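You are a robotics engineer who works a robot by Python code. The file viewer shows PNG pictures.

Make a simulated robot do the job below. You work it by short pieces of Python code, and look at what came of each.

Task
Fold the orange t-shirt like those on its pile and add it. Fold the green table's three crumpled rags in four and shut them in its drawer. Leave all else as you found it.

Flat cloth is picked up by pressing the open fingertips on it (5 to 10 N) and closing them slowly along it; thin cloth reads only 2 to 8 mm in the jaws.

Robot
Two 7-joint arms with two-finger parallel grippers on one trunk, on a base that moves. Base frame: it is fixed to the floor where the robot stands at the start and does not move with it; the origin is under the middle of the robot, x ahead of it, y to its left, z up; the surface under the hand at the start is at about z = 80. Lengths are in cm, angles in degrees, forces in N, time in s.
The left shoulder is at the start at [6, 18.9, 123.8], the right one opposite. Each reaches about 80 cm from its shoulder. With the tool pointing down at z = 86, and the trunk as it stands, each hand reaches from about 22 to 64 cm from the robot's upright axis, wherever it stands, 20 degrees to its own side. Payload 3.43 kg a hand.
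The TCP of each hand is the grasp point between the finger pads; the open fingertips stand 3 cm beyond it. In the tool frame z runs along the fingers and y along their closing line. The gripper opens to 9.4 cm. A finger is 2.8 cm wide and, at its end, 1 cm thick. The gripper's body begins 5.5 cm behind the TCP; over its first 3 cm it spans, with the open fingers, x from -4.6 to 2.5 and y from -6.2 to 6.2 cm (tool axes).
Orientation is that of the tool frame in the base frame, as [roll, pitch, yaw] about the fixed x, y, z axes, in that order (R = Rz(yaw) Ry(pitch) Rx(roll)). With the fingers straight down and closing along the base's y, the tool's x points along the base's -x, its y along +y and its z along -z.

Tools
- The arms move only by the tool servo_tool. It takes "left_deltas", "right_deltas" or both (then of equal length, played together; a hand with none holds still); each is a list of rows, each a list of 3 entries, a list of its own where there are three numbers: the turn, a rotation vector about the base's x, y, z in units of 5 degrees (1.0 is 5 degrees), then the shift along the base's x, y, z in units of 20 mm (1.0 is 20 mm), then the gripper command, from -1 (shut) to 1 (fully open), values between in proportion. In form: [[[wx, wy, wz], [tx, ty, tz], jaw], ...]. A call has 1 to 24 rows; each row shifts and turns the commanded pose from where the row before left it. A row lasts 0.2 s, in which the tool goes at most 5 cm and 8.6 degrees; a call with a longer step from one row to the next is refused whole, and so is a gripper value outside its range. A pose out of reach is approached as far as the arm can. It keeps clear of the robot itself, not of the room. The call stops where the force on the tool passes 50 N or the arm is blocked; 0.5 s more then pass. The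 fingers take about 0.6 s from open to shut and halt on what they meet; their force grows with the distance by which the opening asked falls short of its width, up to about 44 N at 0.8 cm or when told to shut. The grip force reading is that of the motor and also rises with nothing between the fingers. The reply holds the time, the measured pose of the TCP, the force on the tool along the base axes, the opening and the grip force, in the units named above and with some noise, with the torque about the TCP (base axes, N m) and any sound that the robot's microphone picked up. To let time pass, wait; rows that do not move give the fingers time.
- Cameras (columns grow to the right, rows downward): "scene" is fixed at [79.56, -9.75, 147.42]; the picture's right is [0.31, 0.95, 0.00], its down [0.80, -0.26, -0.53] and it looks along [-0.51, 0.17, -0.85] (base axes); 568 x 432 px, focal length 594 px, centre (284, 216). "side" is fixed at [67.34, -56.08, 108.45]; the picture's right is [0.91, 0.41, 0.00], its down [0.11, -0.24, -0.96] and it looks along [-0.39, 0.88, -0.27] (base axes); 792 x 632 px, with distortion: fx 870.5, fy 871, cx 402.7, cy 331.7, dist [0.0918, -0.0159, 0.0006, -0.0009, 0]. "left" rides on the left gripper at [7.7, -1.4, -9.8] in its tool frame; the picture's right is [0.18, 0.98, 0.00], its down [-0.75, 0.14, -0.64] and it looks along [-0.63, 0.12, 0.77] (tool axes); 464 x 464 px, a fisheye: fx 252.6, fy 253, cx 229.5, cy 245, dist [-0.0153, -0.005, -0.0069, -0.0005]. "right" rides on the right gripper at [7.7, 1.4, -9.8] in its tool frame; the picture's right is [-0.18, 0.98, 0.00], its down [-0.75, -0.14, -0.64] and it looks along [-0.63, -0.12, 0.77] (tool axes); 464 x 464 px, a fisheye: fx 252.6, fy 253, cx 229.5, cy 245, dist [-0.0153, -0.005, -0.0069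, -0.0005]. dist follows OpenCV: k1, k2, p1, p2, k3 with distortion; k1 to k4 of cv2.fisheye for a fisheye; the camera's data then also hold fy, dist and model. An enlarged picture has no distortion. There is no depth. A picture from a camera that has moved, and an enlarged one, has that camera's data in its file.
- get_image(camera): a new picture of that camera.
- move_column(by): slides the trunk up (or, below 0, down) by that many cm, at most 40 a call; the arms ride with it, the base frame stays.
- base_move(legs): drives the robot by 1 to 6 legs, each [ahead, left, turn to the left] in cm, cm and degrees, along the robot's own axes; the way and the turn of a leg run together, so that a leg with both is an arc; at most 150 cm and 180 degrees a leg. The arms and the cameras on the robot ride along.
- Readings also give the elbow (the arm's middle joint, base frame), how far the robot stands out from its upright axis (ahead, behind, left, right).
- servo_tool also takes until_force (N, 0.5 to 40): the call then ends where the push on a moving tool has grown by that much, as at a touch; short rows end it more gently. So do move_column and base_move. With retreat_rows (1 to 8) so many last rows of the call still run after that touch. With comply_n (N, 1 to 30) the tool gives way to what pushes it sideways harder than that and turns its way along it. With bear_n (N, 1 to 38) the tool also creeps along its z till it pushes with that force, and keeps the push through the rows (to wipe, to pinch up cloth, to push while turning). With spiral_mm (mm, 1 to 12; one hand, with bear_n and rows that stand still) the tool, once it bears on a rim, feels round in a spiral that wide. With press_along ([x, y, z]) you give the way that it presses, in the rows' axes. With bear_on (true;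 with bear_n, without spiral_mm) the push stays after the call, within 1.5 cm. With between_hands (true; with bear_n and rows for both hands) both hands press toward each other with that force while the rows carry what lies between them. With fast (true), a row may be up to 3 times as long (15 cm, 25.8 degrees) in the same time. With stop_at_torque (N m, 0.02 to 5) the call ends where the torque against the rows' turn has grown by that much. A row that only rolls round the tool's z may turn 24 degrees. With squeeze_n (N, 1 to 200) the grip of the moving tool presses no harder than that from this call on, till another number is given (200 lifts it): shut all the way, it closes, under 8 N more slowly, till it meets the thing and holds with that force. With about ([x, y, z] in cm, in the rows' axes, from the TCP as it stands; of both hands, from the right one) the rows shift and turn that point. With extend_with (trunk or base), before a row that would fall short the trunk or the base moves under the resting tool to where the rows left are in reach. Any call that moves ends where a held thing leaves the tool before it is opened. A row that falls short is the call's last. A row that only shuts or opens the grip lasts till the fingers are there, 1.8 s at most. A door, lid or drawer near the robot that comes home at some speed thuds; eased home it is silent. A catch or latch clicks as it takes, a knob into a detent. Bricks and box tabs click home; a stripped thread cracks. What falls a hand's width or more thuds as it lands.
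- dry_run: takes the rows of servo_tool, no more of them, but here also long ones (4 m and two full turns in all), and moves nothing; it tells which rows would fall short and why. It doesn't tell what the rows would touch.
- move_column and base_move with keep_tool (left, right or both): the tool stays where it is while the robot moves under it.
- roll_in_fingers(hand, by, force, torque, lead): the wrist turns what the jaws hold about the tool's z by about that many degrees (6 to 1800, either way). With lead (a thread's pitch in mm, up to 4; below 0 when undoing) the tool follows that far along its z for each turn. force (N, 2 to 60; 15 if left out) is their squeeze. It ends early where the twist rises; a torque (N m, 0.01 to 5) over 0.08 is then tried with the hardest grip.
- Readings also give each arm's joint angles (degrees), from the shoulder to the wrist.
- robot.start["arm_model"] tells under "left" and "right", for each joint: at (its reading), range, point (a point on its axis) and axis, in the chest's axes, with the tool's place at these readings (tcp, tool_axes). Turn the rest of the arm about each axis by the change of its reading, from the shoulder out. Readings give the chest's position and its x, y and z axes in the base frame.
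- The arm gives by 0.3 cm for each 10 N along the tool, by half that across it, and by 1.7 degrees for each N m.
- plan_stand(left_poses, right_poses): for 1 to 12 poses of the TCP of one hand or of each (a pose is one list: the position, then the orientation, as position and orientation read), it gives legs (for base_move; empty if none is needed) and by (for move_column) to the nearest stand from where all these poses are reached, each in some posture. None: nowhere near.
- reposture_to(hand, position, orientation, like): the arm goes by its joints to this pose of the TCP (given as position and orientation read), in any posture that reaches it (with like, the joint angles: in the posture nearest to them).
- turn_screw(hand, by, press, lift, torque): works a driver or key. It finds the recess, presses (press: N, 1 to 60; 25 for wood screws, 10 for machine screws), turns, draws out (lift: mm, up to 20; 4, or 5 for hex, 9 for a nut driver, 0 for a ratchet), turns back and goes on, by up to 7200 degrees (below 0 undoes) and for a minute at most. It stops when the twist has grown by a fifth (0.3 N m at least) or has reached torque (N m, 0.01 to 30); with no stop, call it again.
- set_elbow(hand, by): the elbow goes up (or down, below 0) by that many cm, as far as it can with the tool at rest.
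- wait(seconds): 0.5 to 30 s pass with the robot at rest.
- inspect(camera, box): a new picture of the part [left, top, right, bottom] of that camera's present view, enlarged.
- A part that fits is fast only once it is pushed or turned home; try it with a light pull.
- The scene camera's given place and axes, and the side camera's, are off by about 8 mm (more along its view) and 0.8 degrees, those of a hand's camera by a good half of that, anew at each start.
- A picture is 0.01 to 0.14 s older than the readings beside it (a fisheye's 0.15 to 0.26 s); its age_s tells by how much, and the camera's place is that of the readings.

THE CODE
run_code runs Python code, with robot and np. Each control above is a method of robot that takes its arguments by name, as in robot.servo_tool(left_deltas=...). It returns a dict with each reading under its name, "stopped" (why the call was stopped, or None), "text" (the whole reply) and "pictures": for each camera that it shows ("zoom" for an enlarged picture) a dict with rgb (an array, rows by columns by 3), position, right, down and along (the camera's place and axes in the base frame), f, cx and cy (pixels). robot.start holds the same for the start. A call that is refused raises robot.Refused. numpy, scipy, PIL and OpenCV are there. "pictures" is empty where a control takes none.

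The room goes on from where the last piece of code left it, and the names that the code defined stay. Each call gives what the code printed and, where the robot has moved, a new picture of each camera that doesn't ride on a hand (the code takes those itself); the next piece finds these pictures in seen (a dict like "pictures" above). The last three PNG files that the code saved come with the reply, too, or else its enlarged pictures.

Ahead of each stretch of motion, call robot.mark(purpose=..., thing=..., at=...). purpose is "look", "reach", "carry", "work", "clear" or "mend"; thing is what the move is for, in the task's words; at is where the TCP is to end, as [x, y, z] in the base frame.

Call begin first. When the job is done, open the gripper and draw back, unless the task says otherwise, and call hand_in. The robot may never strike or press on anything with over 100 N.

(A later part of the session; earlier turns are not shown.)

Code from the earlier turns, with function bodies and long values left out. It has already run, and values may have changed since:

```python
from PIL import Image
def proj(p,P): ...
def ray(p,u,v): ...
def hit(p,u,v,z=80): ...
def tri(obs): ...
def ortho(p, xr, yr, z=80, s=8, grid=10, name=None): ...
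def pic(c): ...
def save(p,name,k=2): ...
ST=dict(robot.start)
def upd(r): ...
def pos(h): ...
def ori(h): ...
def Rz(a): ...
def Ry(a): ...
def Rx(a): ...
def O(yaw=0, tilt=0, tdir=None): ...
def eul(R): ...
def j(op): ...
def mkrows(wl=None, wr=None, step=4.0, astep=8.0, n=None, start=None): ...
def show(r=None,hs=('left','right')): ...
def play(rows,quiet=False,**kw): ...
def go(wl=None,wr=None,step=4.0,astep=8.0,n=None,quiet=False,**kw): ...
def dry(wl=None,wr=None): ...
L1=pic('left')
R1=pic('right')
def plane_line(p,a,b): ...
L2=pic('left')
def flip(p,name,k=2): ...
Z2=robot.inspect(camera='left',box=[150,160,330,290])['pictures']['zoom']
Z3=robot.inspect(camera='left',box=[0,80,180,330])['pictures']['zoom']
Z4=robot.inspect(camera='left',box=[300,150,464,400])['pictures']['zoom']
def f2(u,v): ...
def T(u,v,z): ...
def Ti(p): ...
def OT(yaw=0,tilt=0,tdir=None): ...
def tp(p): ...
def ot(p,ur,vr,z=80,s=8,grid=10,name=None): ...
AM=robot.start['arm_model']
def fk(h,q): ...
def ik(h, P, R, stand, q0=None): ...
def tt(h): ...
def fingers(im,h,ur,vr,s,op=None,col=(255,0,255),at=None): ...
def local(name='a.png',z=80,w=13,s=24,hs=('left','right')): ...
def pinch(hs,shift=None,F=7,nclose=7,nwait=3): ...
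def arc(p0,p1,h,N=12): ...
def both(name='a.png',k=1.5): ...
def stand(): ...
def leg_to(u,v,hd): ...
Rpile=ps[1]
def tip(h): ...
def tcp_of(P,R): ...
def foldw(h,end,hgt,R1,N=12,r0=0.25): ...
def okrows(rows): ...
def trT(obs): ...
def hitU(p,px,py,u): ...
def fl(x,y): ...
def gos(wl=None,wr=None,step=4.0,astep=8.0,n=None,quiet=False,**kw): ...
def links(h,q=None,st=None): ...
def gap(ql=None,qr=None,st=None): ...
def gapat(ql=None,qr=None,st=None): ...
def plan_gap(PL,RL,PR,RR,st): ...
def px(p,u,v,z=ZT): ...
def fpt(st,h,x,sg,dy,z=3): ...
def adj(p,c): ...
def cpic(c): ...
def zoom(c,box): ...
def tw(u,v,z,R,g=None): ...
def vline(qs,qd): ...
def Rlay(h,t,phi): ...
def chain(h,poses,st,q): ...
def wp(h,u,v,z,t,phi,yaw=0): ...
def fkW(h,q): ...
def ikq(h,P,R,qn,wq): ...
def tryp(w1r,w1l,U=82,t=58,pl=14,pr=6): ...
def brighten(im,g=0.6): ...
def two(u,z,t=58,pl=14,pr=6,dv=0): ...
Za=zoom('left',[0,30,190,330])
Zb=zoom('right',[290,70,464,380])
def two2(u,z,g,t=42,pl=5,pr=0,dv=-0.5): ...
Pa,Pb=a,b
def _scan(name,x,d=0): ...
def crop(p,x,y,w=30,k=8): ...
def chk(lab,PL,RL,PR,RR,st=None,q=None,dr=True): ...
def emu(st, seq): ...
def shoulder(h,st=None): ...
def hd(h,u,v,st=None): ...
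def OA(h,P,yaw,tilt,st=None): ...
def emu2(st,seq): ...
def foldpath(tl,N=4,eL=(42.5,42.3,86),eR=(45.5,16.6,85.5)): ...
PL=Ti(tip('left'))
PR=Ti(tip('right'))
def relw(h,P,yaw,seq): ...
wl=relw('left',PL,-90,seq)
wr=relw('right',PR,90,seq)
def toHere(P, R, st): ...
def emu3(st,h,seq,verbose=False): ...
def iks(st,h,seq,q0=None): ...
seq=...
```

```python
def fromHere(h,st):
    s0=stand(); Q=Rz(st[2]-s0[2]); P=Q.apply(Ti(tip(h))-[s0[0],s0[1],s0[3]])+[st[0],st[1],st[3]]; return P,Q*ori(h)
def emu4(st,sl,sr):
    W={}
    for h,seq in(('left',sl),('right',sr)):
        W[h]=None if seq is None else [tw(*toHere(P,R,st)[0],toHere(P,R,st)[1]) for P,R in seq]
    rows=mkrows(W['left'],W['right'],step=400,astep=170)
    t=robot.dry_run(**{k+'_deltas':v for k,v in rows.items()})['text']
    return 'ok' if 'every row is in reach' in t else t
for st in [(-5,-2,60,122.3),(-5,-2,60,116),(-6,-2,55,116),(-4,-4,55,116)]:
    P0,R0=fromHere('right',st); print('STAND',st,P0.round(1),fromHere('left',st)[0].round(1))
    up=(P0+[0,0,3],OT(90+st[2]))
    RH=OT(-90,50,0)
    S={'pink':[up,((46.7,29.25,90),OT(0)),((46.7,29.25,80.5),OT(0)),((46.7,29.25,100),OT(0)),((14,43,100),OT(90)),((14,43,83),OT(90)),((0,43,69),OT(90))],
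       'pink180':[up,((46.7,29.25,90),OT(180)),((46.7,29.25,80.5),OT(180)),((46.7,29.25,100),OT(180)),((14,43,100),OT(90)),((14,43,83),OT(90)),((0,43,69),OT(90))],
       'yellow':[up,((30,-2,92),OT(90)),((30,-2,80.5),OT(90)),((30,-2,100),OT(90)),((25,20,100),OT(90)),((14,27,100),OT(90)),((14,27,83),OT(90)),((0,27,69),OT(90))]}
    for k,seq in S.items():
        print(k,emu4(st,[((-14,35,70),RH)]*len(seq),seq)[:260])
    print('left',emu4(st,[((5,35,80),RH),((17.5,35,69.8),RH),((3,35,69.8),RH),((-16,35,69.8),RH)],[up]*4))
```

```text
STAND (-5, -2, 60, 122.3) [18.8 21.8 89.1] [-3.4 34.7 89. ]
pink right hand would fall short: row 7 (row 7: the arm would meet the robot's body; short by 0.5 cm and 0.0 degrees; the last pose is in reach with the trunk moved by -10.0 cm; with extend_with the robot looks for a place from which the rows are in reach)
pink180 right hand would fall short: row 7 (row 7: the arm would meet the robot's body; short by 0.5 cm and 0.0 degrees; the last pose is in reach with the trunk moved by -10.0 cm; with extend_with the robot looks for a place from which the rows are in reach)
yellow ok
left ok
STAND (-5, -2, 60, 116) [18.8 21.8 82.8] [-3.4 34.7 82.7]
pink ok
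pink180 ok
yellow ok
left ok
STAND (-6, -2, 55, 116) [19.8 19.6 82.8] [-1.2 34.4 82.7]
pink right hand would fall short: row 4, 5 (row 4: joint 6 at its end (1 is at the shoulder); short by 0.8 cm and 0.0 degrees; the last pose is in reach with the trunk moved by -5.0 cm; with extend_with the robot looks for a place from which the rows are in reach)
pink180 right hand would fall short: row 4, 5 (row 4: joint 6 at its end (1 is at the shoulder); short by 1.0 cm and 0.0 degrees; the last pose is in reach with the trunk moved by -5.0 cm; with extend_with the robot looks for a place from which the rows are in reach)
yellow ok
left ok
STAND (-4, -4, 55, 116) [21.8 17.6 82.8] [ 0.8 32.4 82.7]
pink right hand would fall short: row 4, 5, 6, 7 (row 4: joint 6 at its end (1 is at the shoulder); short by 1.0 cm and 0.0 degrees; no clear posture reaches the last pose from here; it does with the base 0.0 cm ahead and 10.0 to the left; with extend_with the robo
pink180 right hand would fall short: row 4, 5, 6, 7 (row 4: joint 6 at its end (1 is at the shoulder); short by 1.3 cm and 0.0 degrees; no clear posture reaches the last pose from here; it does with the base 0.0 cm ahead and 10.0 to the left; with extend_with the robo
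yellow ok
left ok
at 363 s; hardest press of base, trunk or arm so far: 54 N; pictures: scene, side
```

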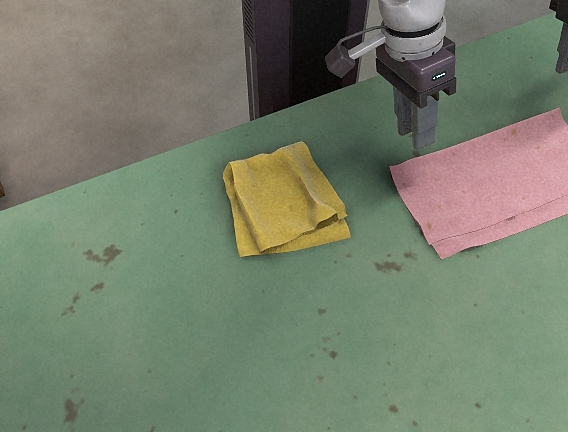

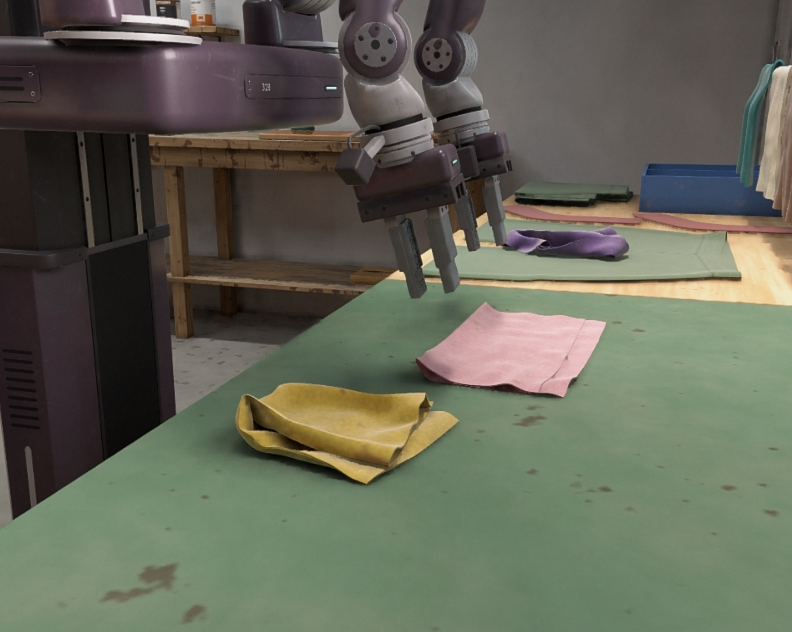

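```python
robot.mark(purpose='reach',thing='drawer handle',at=T(15.7,35,71.3).tolist())
r=upd(robot.base_move(legs=[leg_to(-5,-2,60)])); show(r); print(stand(),Ti(tip('left')),Ti(tip('right')))
ps=both('c.png')
```

```text
left [-8.2 33.6 91.8] [165.   1. 157.] F [-0.5, -1.1, 0.0] op 2.44 g 0.1
right [15.8 23.4 91.9] [-166.    5.  -22.] F [-0.2, -0.1, 0.1] op 2.41 g 0.0
stopped: None | t 366.6 base [-4.93, -2.04, 67.4] chest z 122.26
[ -5.1540966   -1.37905339  59.9        122.26      ] [-3.33678071 34.99837243 88.93393943] [18.85158669 21.93347123 89.01530777]
at 367 s; hardest press of base, trunk or arm so far: 54 N; pictures: scene, side, c.png
```

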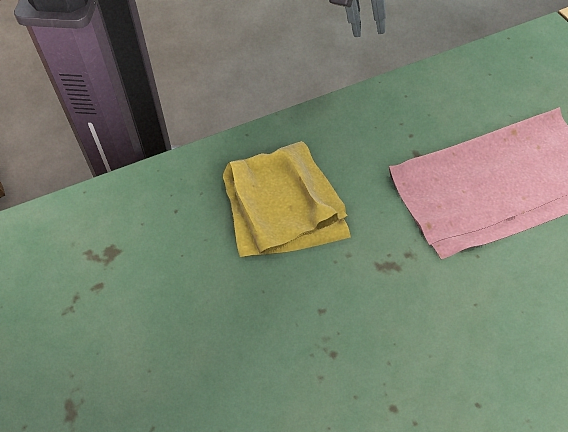

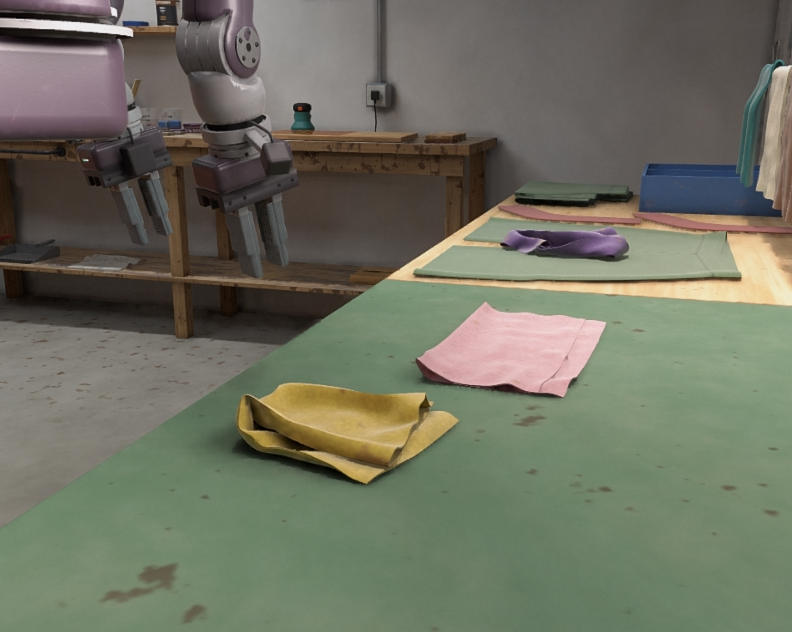

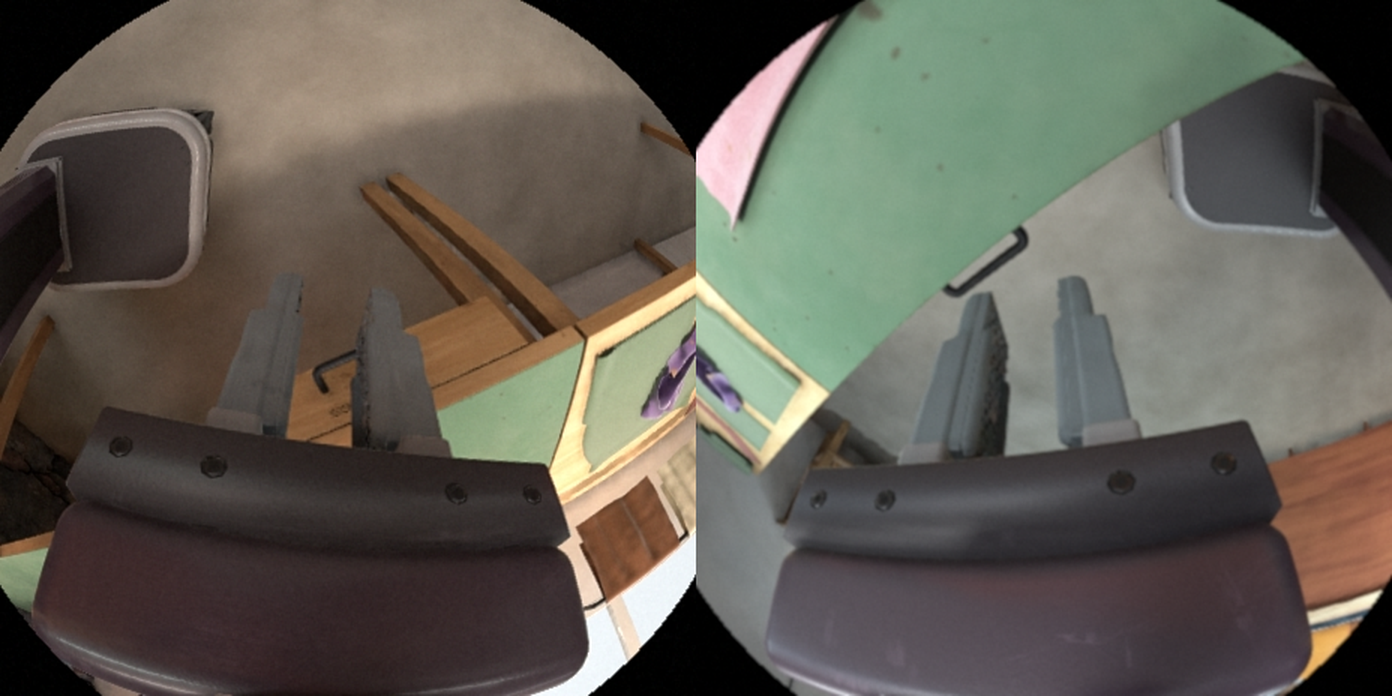

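```python
zl=zoom('left',[190,200,280,290]); zr=zoom('right',[150,135,240,225])
Image.fromarray(np.hstack([np.array(Image.fromarray(z['rgb']).resize((700,700))) for z in(zl,zr)])).save('a.png')
print(zl['rgb'].shape,zr['rgb'].shape)
for z in (zl,zr):
    for P in [(15.7,29,71.3),(15.7,41,71.3),(20,29,71.3),(20,41,71.3)]:
        print(P,np.round(np.array(proj(z,T(*P)))*700/z['rgb'].shape[0]))
```

```text
(464, 464, 3) (464, 464, 3)
(15.7, 29, 71.3) [120. 366.   2.]
(15.7, 41, 71.3) [639. 139.   2.]
(20, 29, 71.3) [191. 482.   2.]
(20, 41, 71.3) [675. 273.   2.]
(15.7, 29, 71.3) [661. 254.   2.]
(15.7, 41, 71.3) [270. 532.   2.]
(20, 29, 71.3) [504.  66.   2.]
(20, 41, 71.3) [124. 395.   2.]
at 367 s; hardest press of base, trunk or arm so far: 54 N; pictures: a.png
```

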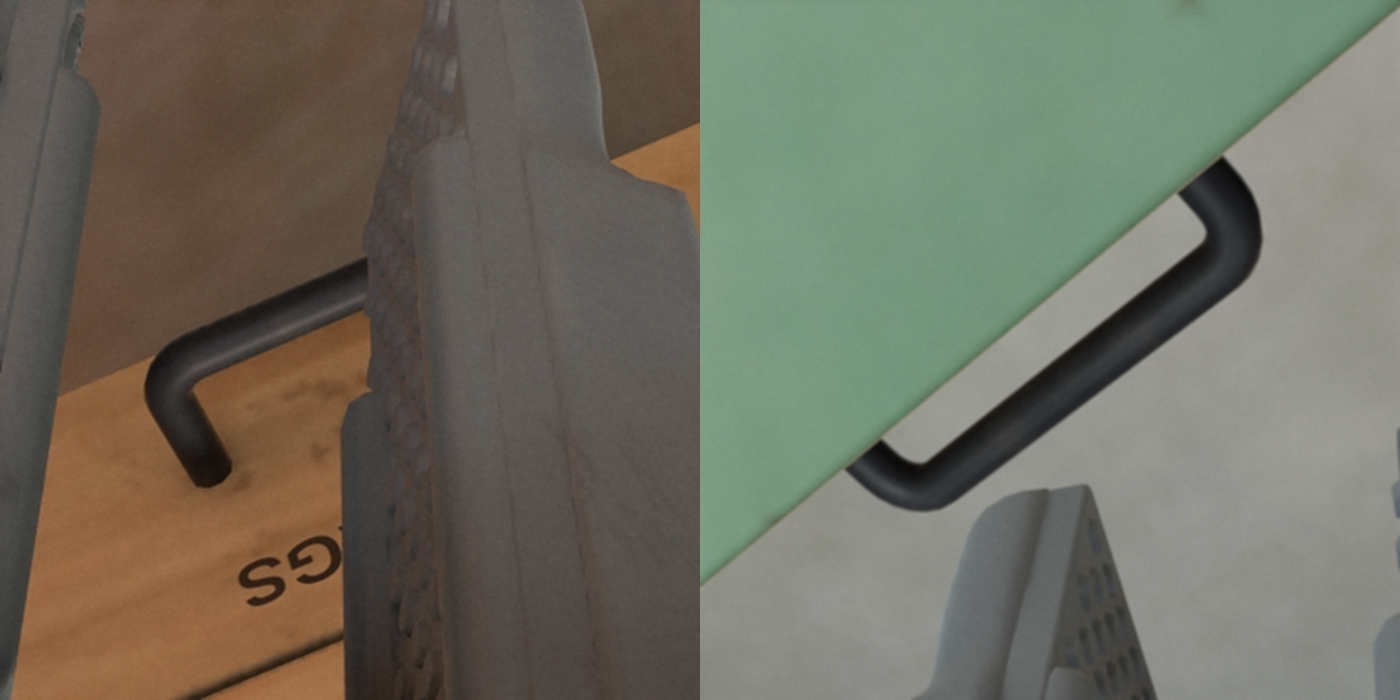

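```python
k=464/700
X,e=tri([(zl,155*k,374*k),(zr,555*k,246*k)]); print(Ti(X),e); zb=X[2]
print(Ti(hit(zr,213*k,503*k,zb)), Ti(hit(zl,212*k,472*k,zb)), Ti(hit(zl,365*k,283*k,zb)))
print('dia',np.linalg.norm(hit(zr,385*k,348*k,zb)-hit(zr,412*k,384*k,zb)))
print('edge',Ti(hit(zr,1*k,582*k,80.15)),Ti(hit(zr,699*k,6*k,80.15)))
```

```text
[16.76107017 29.99366005 71.33479322] [0.5615135726700712, 0.5615135726700725]
[17.00316544 41.5238992  71.33479322] [19.90502903 29.54885645 71.33479322] [16.31934584 34.51334128 71.33479322]
dia 0.9175862378574288
edge [20.23469575 37.87796929 80.15      ] [20.33302921 21.94096231 80.15      ]
at 367 s; hardest press of base, trunk or arm so far: 54 N; pictures: none, as the robot has not moved
```

```python
RH=OT(-90,50,0); ax=Ti(RH.apply([0,0,1])); BAR=np.array([16.7,35.5,71.3]); print(ax)
robot.mark(purpose='reach',thing='drawer handle',at=T(*BAR).tolist())
P1=BAR-ax*11; P2=BAR-ax*2.5
gos([tw(*P1,RH,j(3.0)),tw(*P2,RH,j(3.0))],None,step=3,astep=7)
print(ST['left_joint angles'],gap()); both('c.png')
zl=zoom('left',[150,110,310,270]); save(zl,'a.png',1.5)
```

```text
[ 7.66044443e-01 -2.38154350e-17 -6.42787610e-01]
left [ 7.7 36.7 74.9] [130.   0.  97.] F [-0.9, -1.1, -0.3] op 3.03 g 0.1
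stopped: None | t 369.6 base [-4.93, -2.03, 67.3] chest z 122.27
[-3.7, 74.4, 46.6, 67.0, -51.1, -55.0, -98.3] 22.3
at 370 s; hardest press of base, trunk or arm so far: 54 N; pictures: scene, side, c.png, a.png
```

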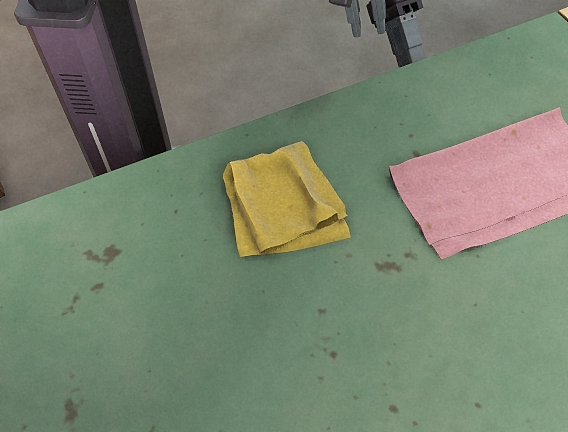

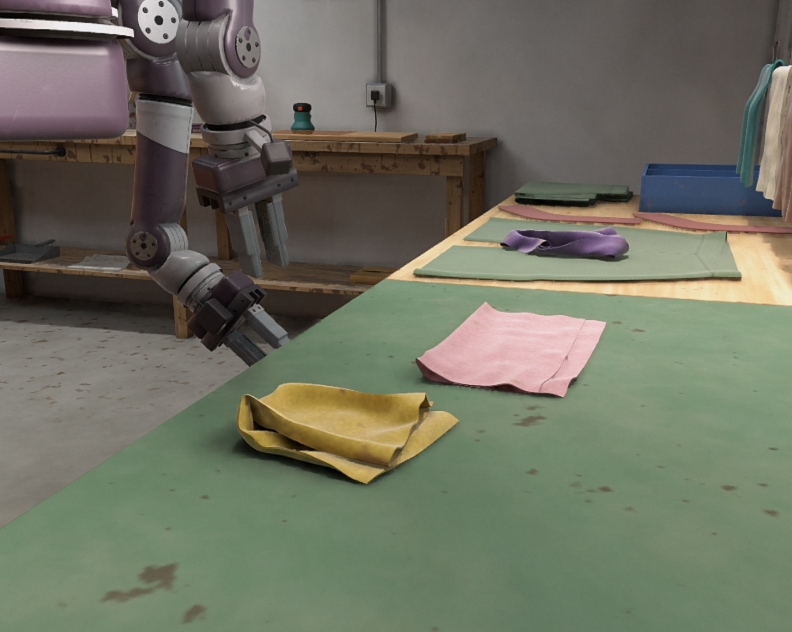

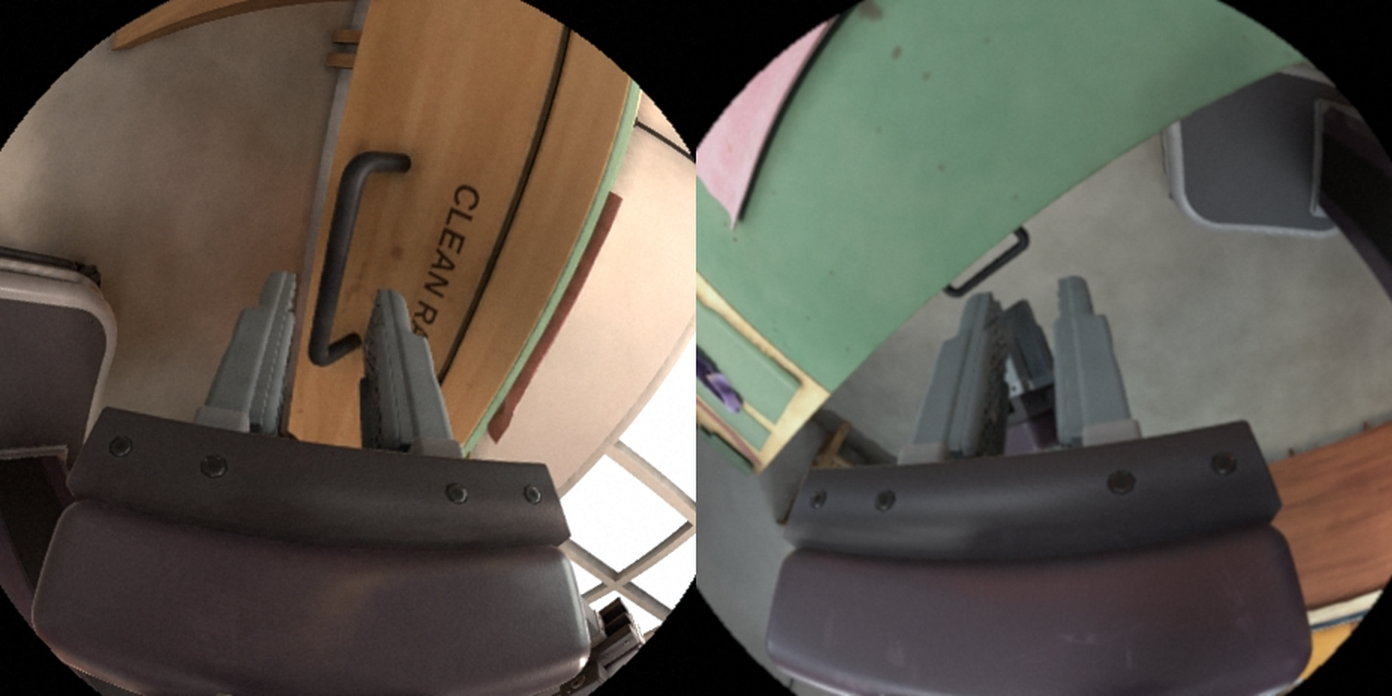

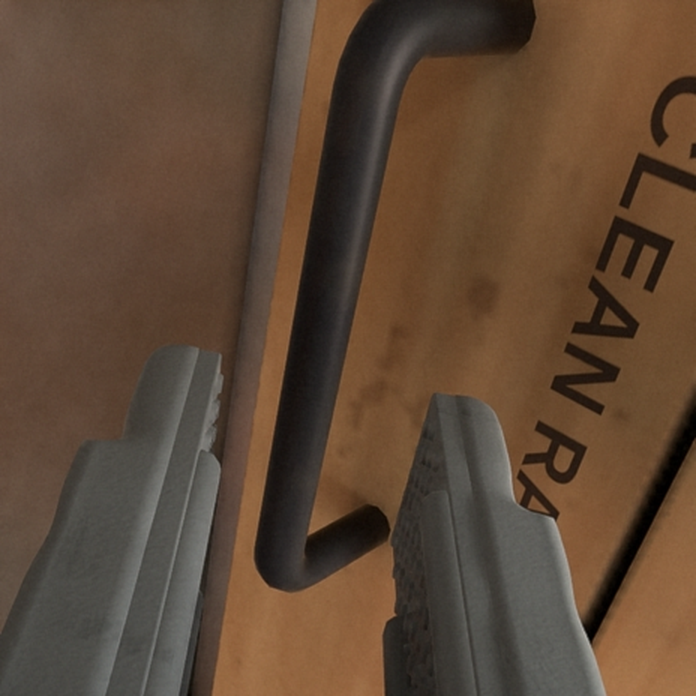

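```python
k=1/1.5
for (x,y) in [(378,22),(276,577),(327,280),(525,22),(380,522)]:
    print((x,y),Ti(hit(zl,x*k,y*k,71.3)).round(2))
X,e=tri([(zl,276*k,577*k),(zr,555*464/700,246*464/700)]); print(Ti(X),e)
X2,e=tri([(zl,378*k,15*k),(zr,213*464/700,503*464/700)]); print(Ti(X2),e)
for Y in (X,X2): print(ori('left').inv().apply(Y-tip('left')))
for P in [(16.7,30,71.3),(16.7,35.5,71.3),(16.7,41.3,71.3)]: print(np.round(proj(zl,T(*P))[:2],0)*1.5)
```

```text
(378, 22) [15.85 40.95 71.3 ]
(276, 577) [15.82 31.17 71.3 ]
(327, 280) [15.74 37.35 71.3 ]
(525, 22) [19.78 40.94 71.3 ]
(380, 522) [19.31 31.   71.3 ]
[16.68828219 30.64945453 70.84624641] [0.2590604095424725, 0.25906040954247006]
[16.74908907 41.23320313 71.04558425] [0.4796790756541578, 0.47967907565415135]
[-4.73875278 -0.42222699  2.85737656]
[ 5.84508582 -0.24198018  2.7623035 ]
[297. 603.]
[343.5 370.5]
[420.   -7.5]
at 370 s; hardest press of base, trunk or arm so far: 54 N; pictures: none, as the robot has not moved
```

```python
P3=Ti(tip('left'))+ax*4.1
r=gos([tw(*P3,RH,j(2.8))],None,step=1.5,until_force=10)
if not r['stopped']:
    r=play({'left':[[[0,0,0],[0,0,0],-1.]]})
print(Ti(tip('left'))); save(pic('left'),'a.png',1.6)
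```

```text
left [10.9 37.2 72.3] [130.   0.  98.] F [-1.1, -1.1, -0.3] op 2.74 g 0.1
stopped: None | t 371.8 base [-4.93, -2.03, 67.3] chest z 122.27
left [10.9 37.1 72.2] [130.   0.  98.] F [-0.4, -1.1, -0.3] op 1.07 g 44.3
stopped: None | t 372.7 base [-4.93, -2.03, 67.3] chest z 122.26
[17.93617948 35.40009514 70.29567748]
at 373 s; hardest press of base, trunk or arm so far: 54 N; pictures: scene, side, a.png
```

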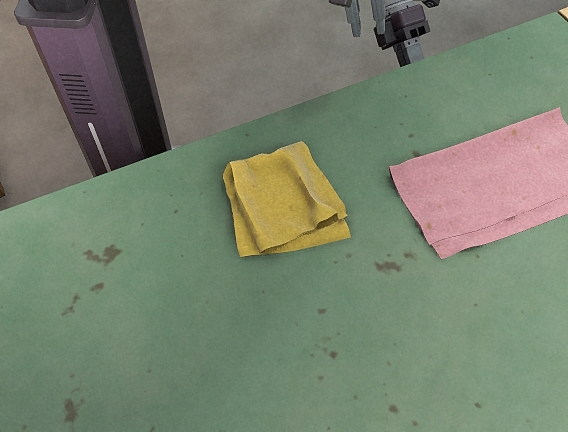

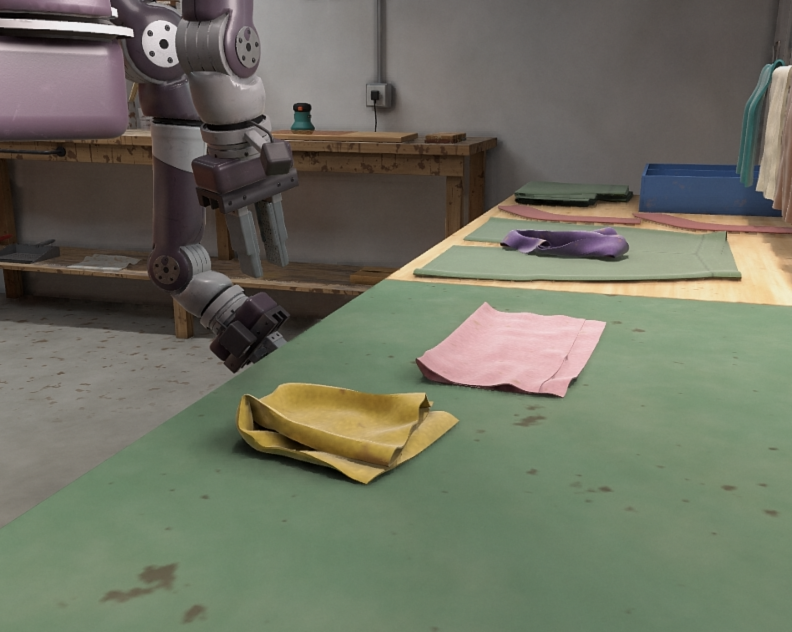

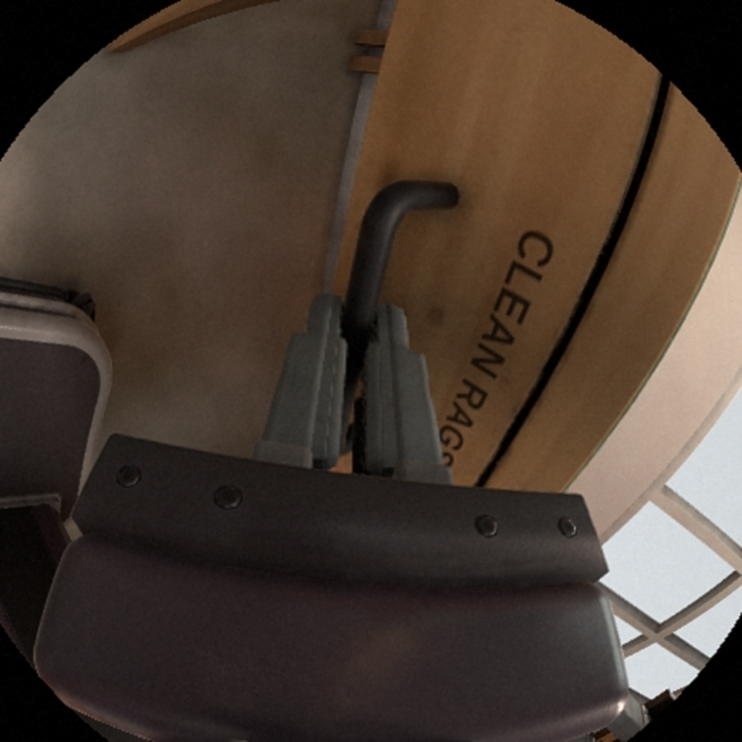

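```python
H0=Ti(tip('left')).copy()
robot.mark(purpose='work',thing='drawer',at=(pos('left')+T(-28,0,0)).tolist())
rows={'left':[[[0,0,0],(T(-d,0,0)/2).tolist(),-1.] for d in [0.5,1,1.5,1.5,1.5,1.5,1.5,1.5,1.5,1.5,1.5,1.5,1.5]]}
assert okrows(rows)
r=play(rows,comply_n=10); print(r['text'][-600:]); print(Ti(tip('left'))-H0); both('c.png')
```

```text
left [-7.1 34.8 72.2] [130.   1.  97.] F [-0.2, 3.0, -0.5] op 1.07 g 43.9
stopped: None | t 375.7 base [-4.93, -2.03, 67.3] chest z 122.26
 -22.2]
right_ft_force: [-0.3, -0.1, -0.2]
right_torque: [0.03, -0.04, -0.01]
right_opening: 2.41
right_grasp_force: 0.1
right_joint angles: [-21.6, 14.3, 58.7, 110.8, 1.8, -19.2, -70.1]
right_elbow: [15.4, 16.11, 139.01]
left joints allow a turn about the tool's z of: [90.0, -290.0]
trunk travel left (down, up): [-79.5, 19.5]
robot x, y, heading: [-4.93, -2.03, 67.3]
stands out: [38.0, 26.0, 39.0, 27.0]
chest position: [-4.79, -1.93, 122.26]
chest axes: [[0.387, 0.9221, -0.002], [-0.9221, 0.387, -0.0014], [-0.0005, 0.0024, 1.0]]
hardest press of base, trunk or arm so far: 54 N
stops so far: 3
[-1.81318513e+01 -1.06545360e-02 -6.98827637e-02]
at 376 s; hardest press of base, trunk or arm so far: 54 N; pictures: scene, side, c.png
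```

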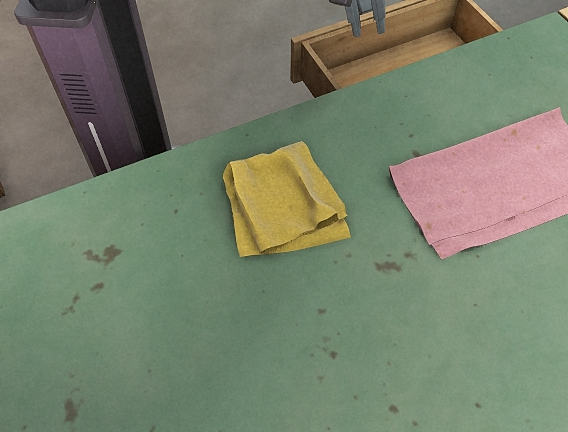

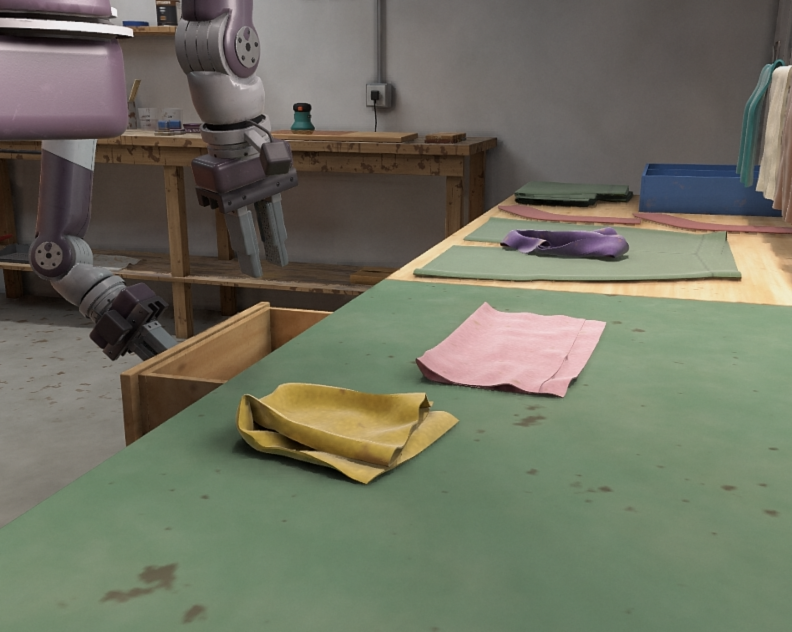

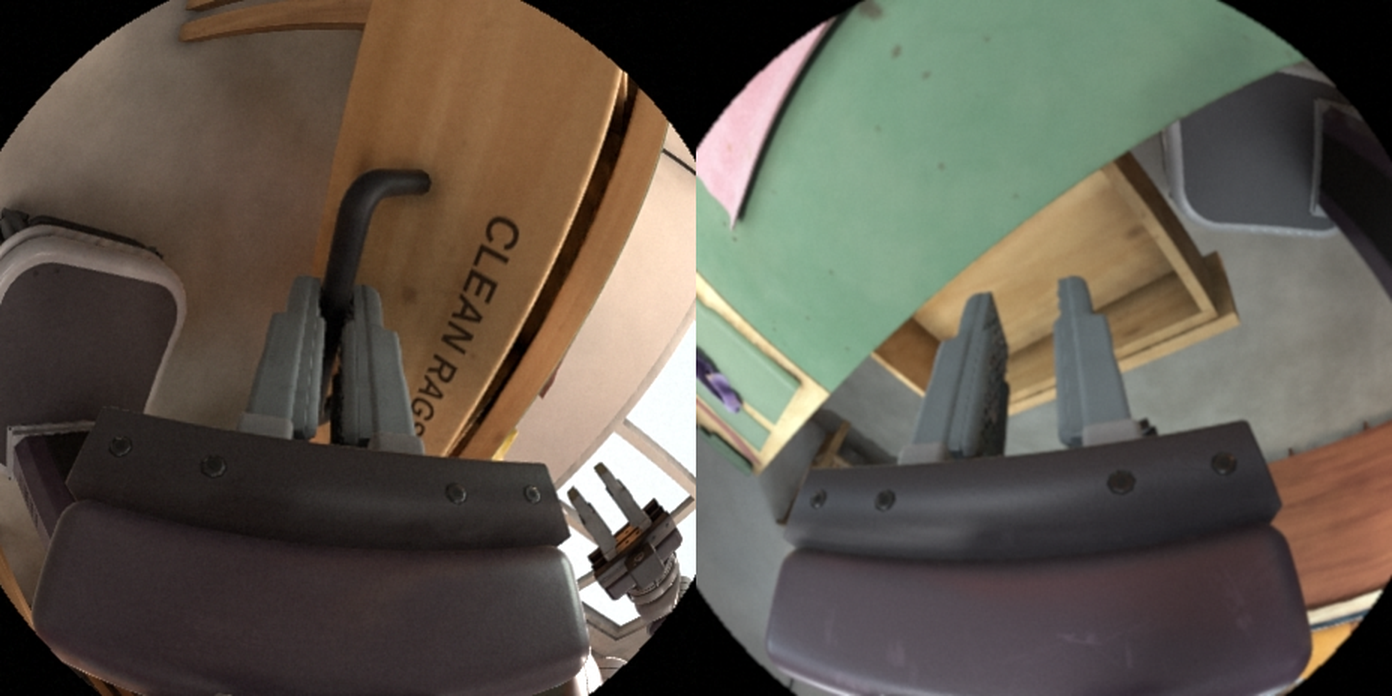

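```python
rows={'left':[[[0,0,0],(T(-1.0,0,0)/2).tolist(),-1.] for d in range(13)]}
assert okrows(rows)
r=play(rows,comply_n=10,until_force=10); print(Ti(tip('left'))-H0); both('c.png')
```

```text
left [-17.2  33.4  72.2] [130.   1.  97.] F [1.2, 2.8, 0.3] op 1.07 g 43.7
stopped: stopped in row 12 (left hand): the force on the tool changed by as much as was asked; the commanded pose now lies on the row's line, as far along as the tool got | t 380.6 base [-4.94, -2.04, 67.4] chest z 122.3
[-28.3717394   -0.05331078  -0.0658194 ]
at 381 s; hardest press of base, trunk or arm so far: 54 N; pictures: scene, side, c.png
```

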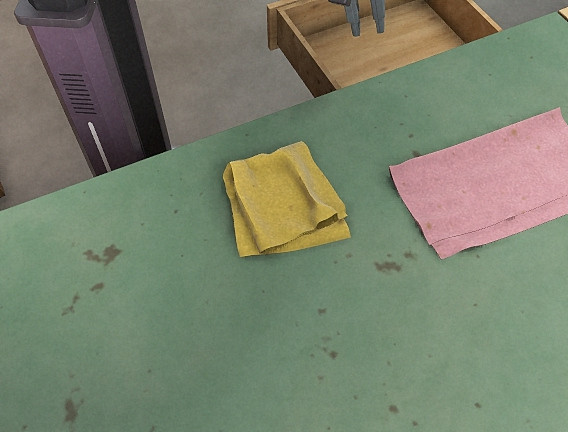

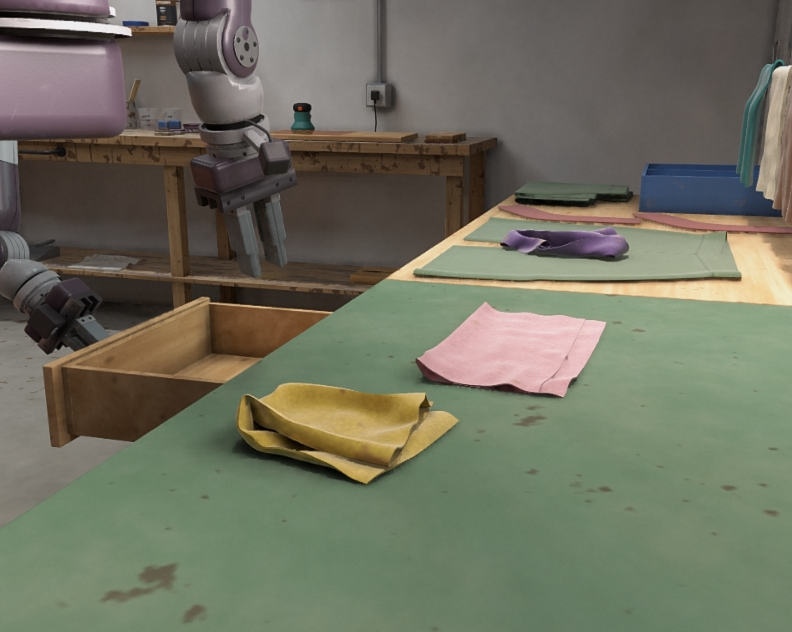

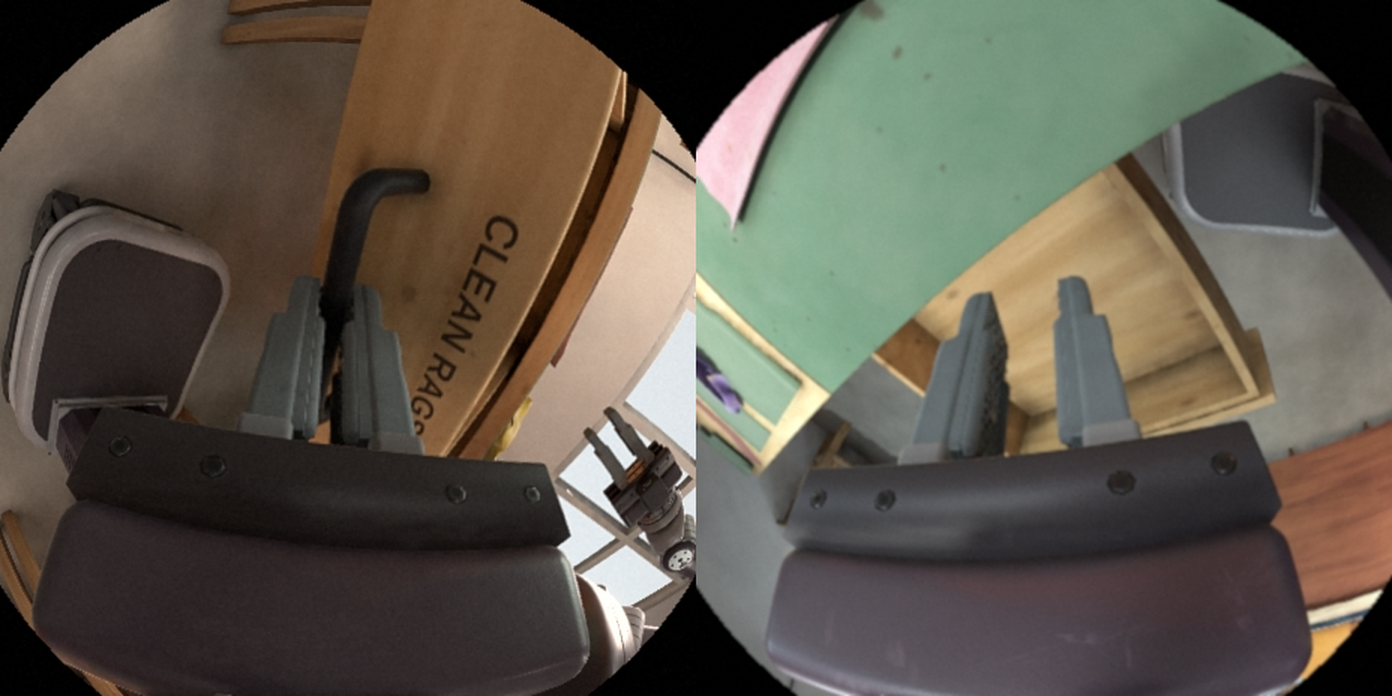

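```python
S=robot.start['pictures']; print(S.keys())
save(S['scene'],'a.png',2); save(S['side'],'b.png',1.4)
if 'left' in S: Image.fromarray(np.hstack([S['left']['rgb'],S['right']['rgb']])).resize((1600,800),Image.LANCZOS).save('c.png')
names=[]
for k_,v_ in list(globals().items()):
    if isinstance(v_,dict) and 'rgb' in v_: names.append((k_,v_['rgb'].shape,np.round(Ti(v_['position'])).tolist()))
    elif isinstance(v_,(list,tuple)) and len(v_) and isinstance(v_[0],dict) and 'rgb' in v_[0]: names.append((k_,len(v_),[np.round(Ti(x['position'])).tolist() for x in v_]))
for n_ in names: print(n_)
import os; print(os.getcwd(),os.listdir('.'))
```

```text
dict_keys(['scene', 'right', 'left', 'side'])
('p', (464, 464, 3), [39.0, -6.0, 113.0])
('L0', (464, 464, 3), [41.0, 14.0, 107.0])
('S0', (432, 568, 3), [78.0, -20.0, 147.0])
('D0', (632, 792, 3), [59.0, -64.0, 108.0])
('L1', (464, 464, 3), [37.0, 23.0, 128.0])
('R1', (464, 464, 3), [31.0, -32.0, 128.0])
('S1', (432, 568, 3), [78.0, -20.0, 147.0])
('D1', (632, 792, 3), [59.0, -64.0, 108.0])
('z', (464, 464, 3), [24.0, 14.0, 100.0])
('L2', (464, 464, 3), [-11.0, 60.0, 103.0])
('Z2', (464, 464, 3), [-11.0, 60.0, 103.0])
('Z3', (464, 464, 3), [-11.0, 60.0, 103.0])
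('Z4', (464, 464, 3), [-11.0, 60.0, 103.0])
('pl', (464, 464, 3), [55.0, 50.0, 110.0])
('pr', (464, 464, 3), [54.0, 9.0, 110.0])
('ps', 2, [[-13.0, 35.0, 101.0], [24.0, 14.0, 100.0]])
('Rpile', (464, 464, 3), [77.0, -60.0, 111.0])
('Za', (464, 464, 3), [72.0, -47.0, 116.0])
('Zb', (464, 464, 3), [70.0, -86.0, 118.0])
('Zc', (632, 792, 3), [59.0, -64.0, 108.0])
('D', (632, 792, 3), [61.0, -66.0, 108.0])
('Pz', (464, 464, 3), [62.0, -48.0, 108.0])
('Zh_s', (432, 568, 3), [78.0, -20.0, 147.0])
('Zh_d', (632, 792, 3), [59.0, -64.0, 108.0])
('S5', (432, 568, 3), [78.0, -20.0, 147.0])
('D5', (632, 792, 3), [59.0, -64.0, 108.0])
('L5', (464, 464, 3), [61.0, 14.0, 106.0])
('R5', (464, 464, 3), [41.0, 3.0, 106.0])
('Pa', (464, 464, 3), [57.0, -37.0, 112.0])
('Pb', (464, 464, 3), [56.0, -83.0, 113.0])
('pd', (632, 792, 3), [61.0, -66.0, 108.0])
('Yl', (464, 464, 3), [34.0, 43.0, 116.0])
('Yd', (632, 792, 3), [61.0, -66.0, 108.0])
('Ys', (432, 568, 3), [77.0, -19.0, 148.0])
('Pl', (464, 464, 3), [34.0, 43.0, 116.0])
('Pd', (632, 792, 3), [61.0, -66.0, 108.0])
('z1', (464, 464, 3), [36.0, 26.0, 102.0])
('z2', (432, 568, 3), [77.0, -19.0, 148.0])
('z3', (464, 464, 3), [48.0, 53.0, 107.0])
('zs', (432, 568, 3), [77.0, -19.0, 148.0])
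('zd', (632, 792, 3), [61.0, -66.0, 108.0])
('ze', (632, 792, 3), [61.0, -66.0, 108.0])
('Pl2', (464, 464, 3), [48.0, 53.0, 107.0])
('zl', (464, 464, 3), [4.0, 43.0, 80.0])
('zr', (464, 464, 3), [24.0, 14.0, 100.0])
/workdir/runs/start0 ['now.json', '.link', '.new', 'a.png', '.mark', 'c.png', '.shown', 'printed.txt', 'left.png', 'pics', 'b.png', 'right.png']
at 381 s; hardest press of base, trunk or arm so far: 54 N; pictures: a.png, b.png, c.png
```

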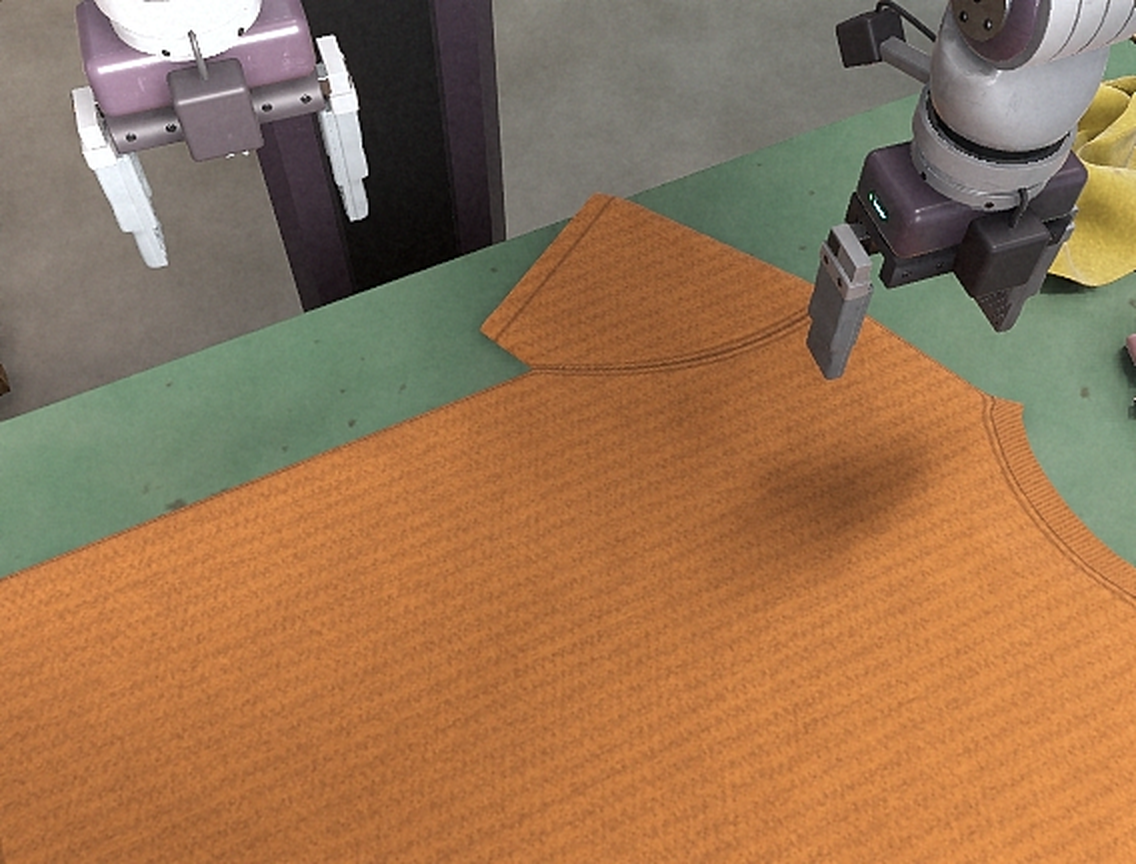

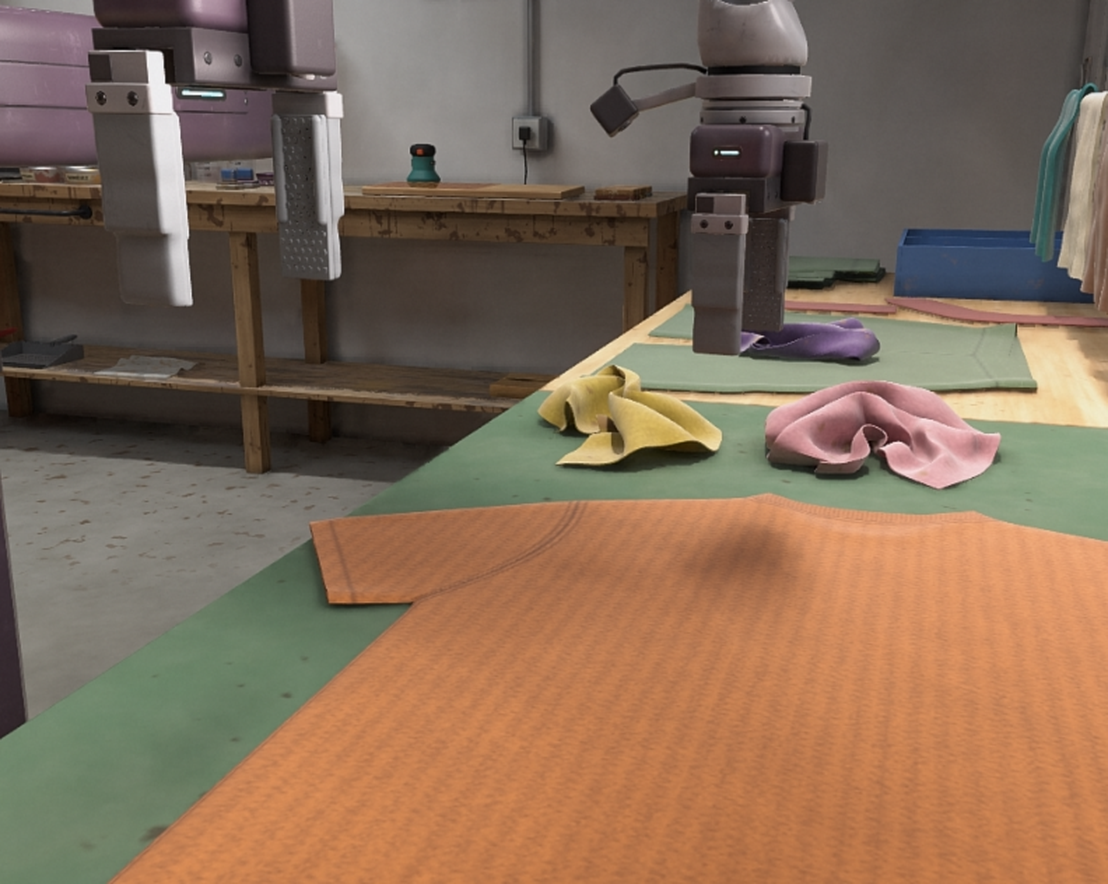

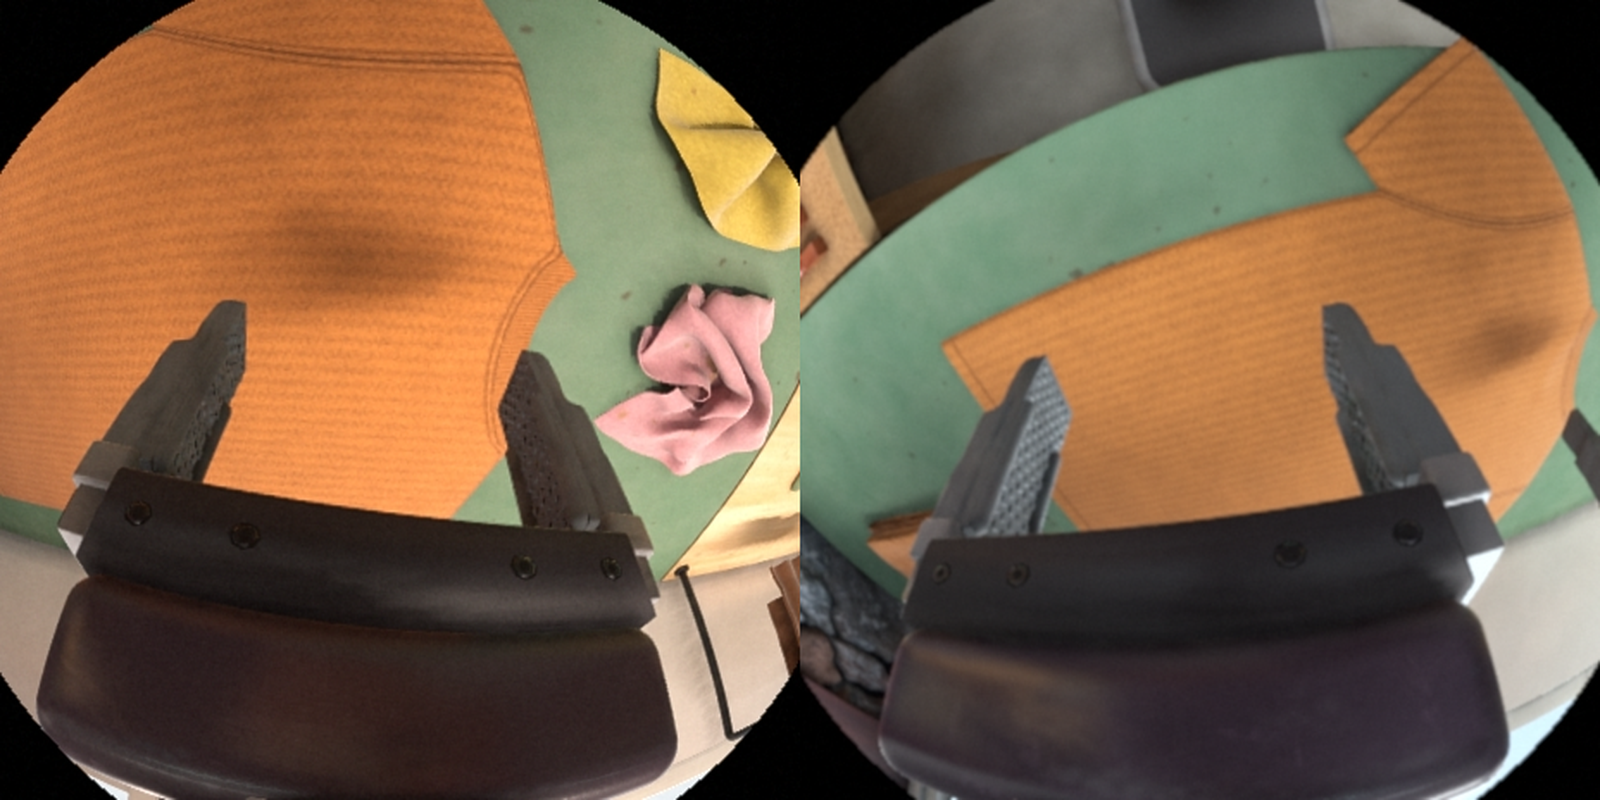

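```python
Image.fromarray(np.hstack([L1['rgb'],R1['rgb']])).resize((1856,928),Image.LANCZOS).save('a.png')
Image.fromarray(np.hstack([L2['rgb'],Rpile['rgb']])).resize((1856,928),Image.LANCZOS).save('b.png')
Image.fromarray(np.vstack([np.hstack([Z2['rgb'],Z3['rgb'],Z4['rgb']]),np.hstack([Za['rgb'],Zb['rgb'],Pb['rgb']])])).save('c.png')
```

```text
at 381 s; hardest press of base, trunk or arm so far: 54 N; pictures: a.png, b.png, c.png
```

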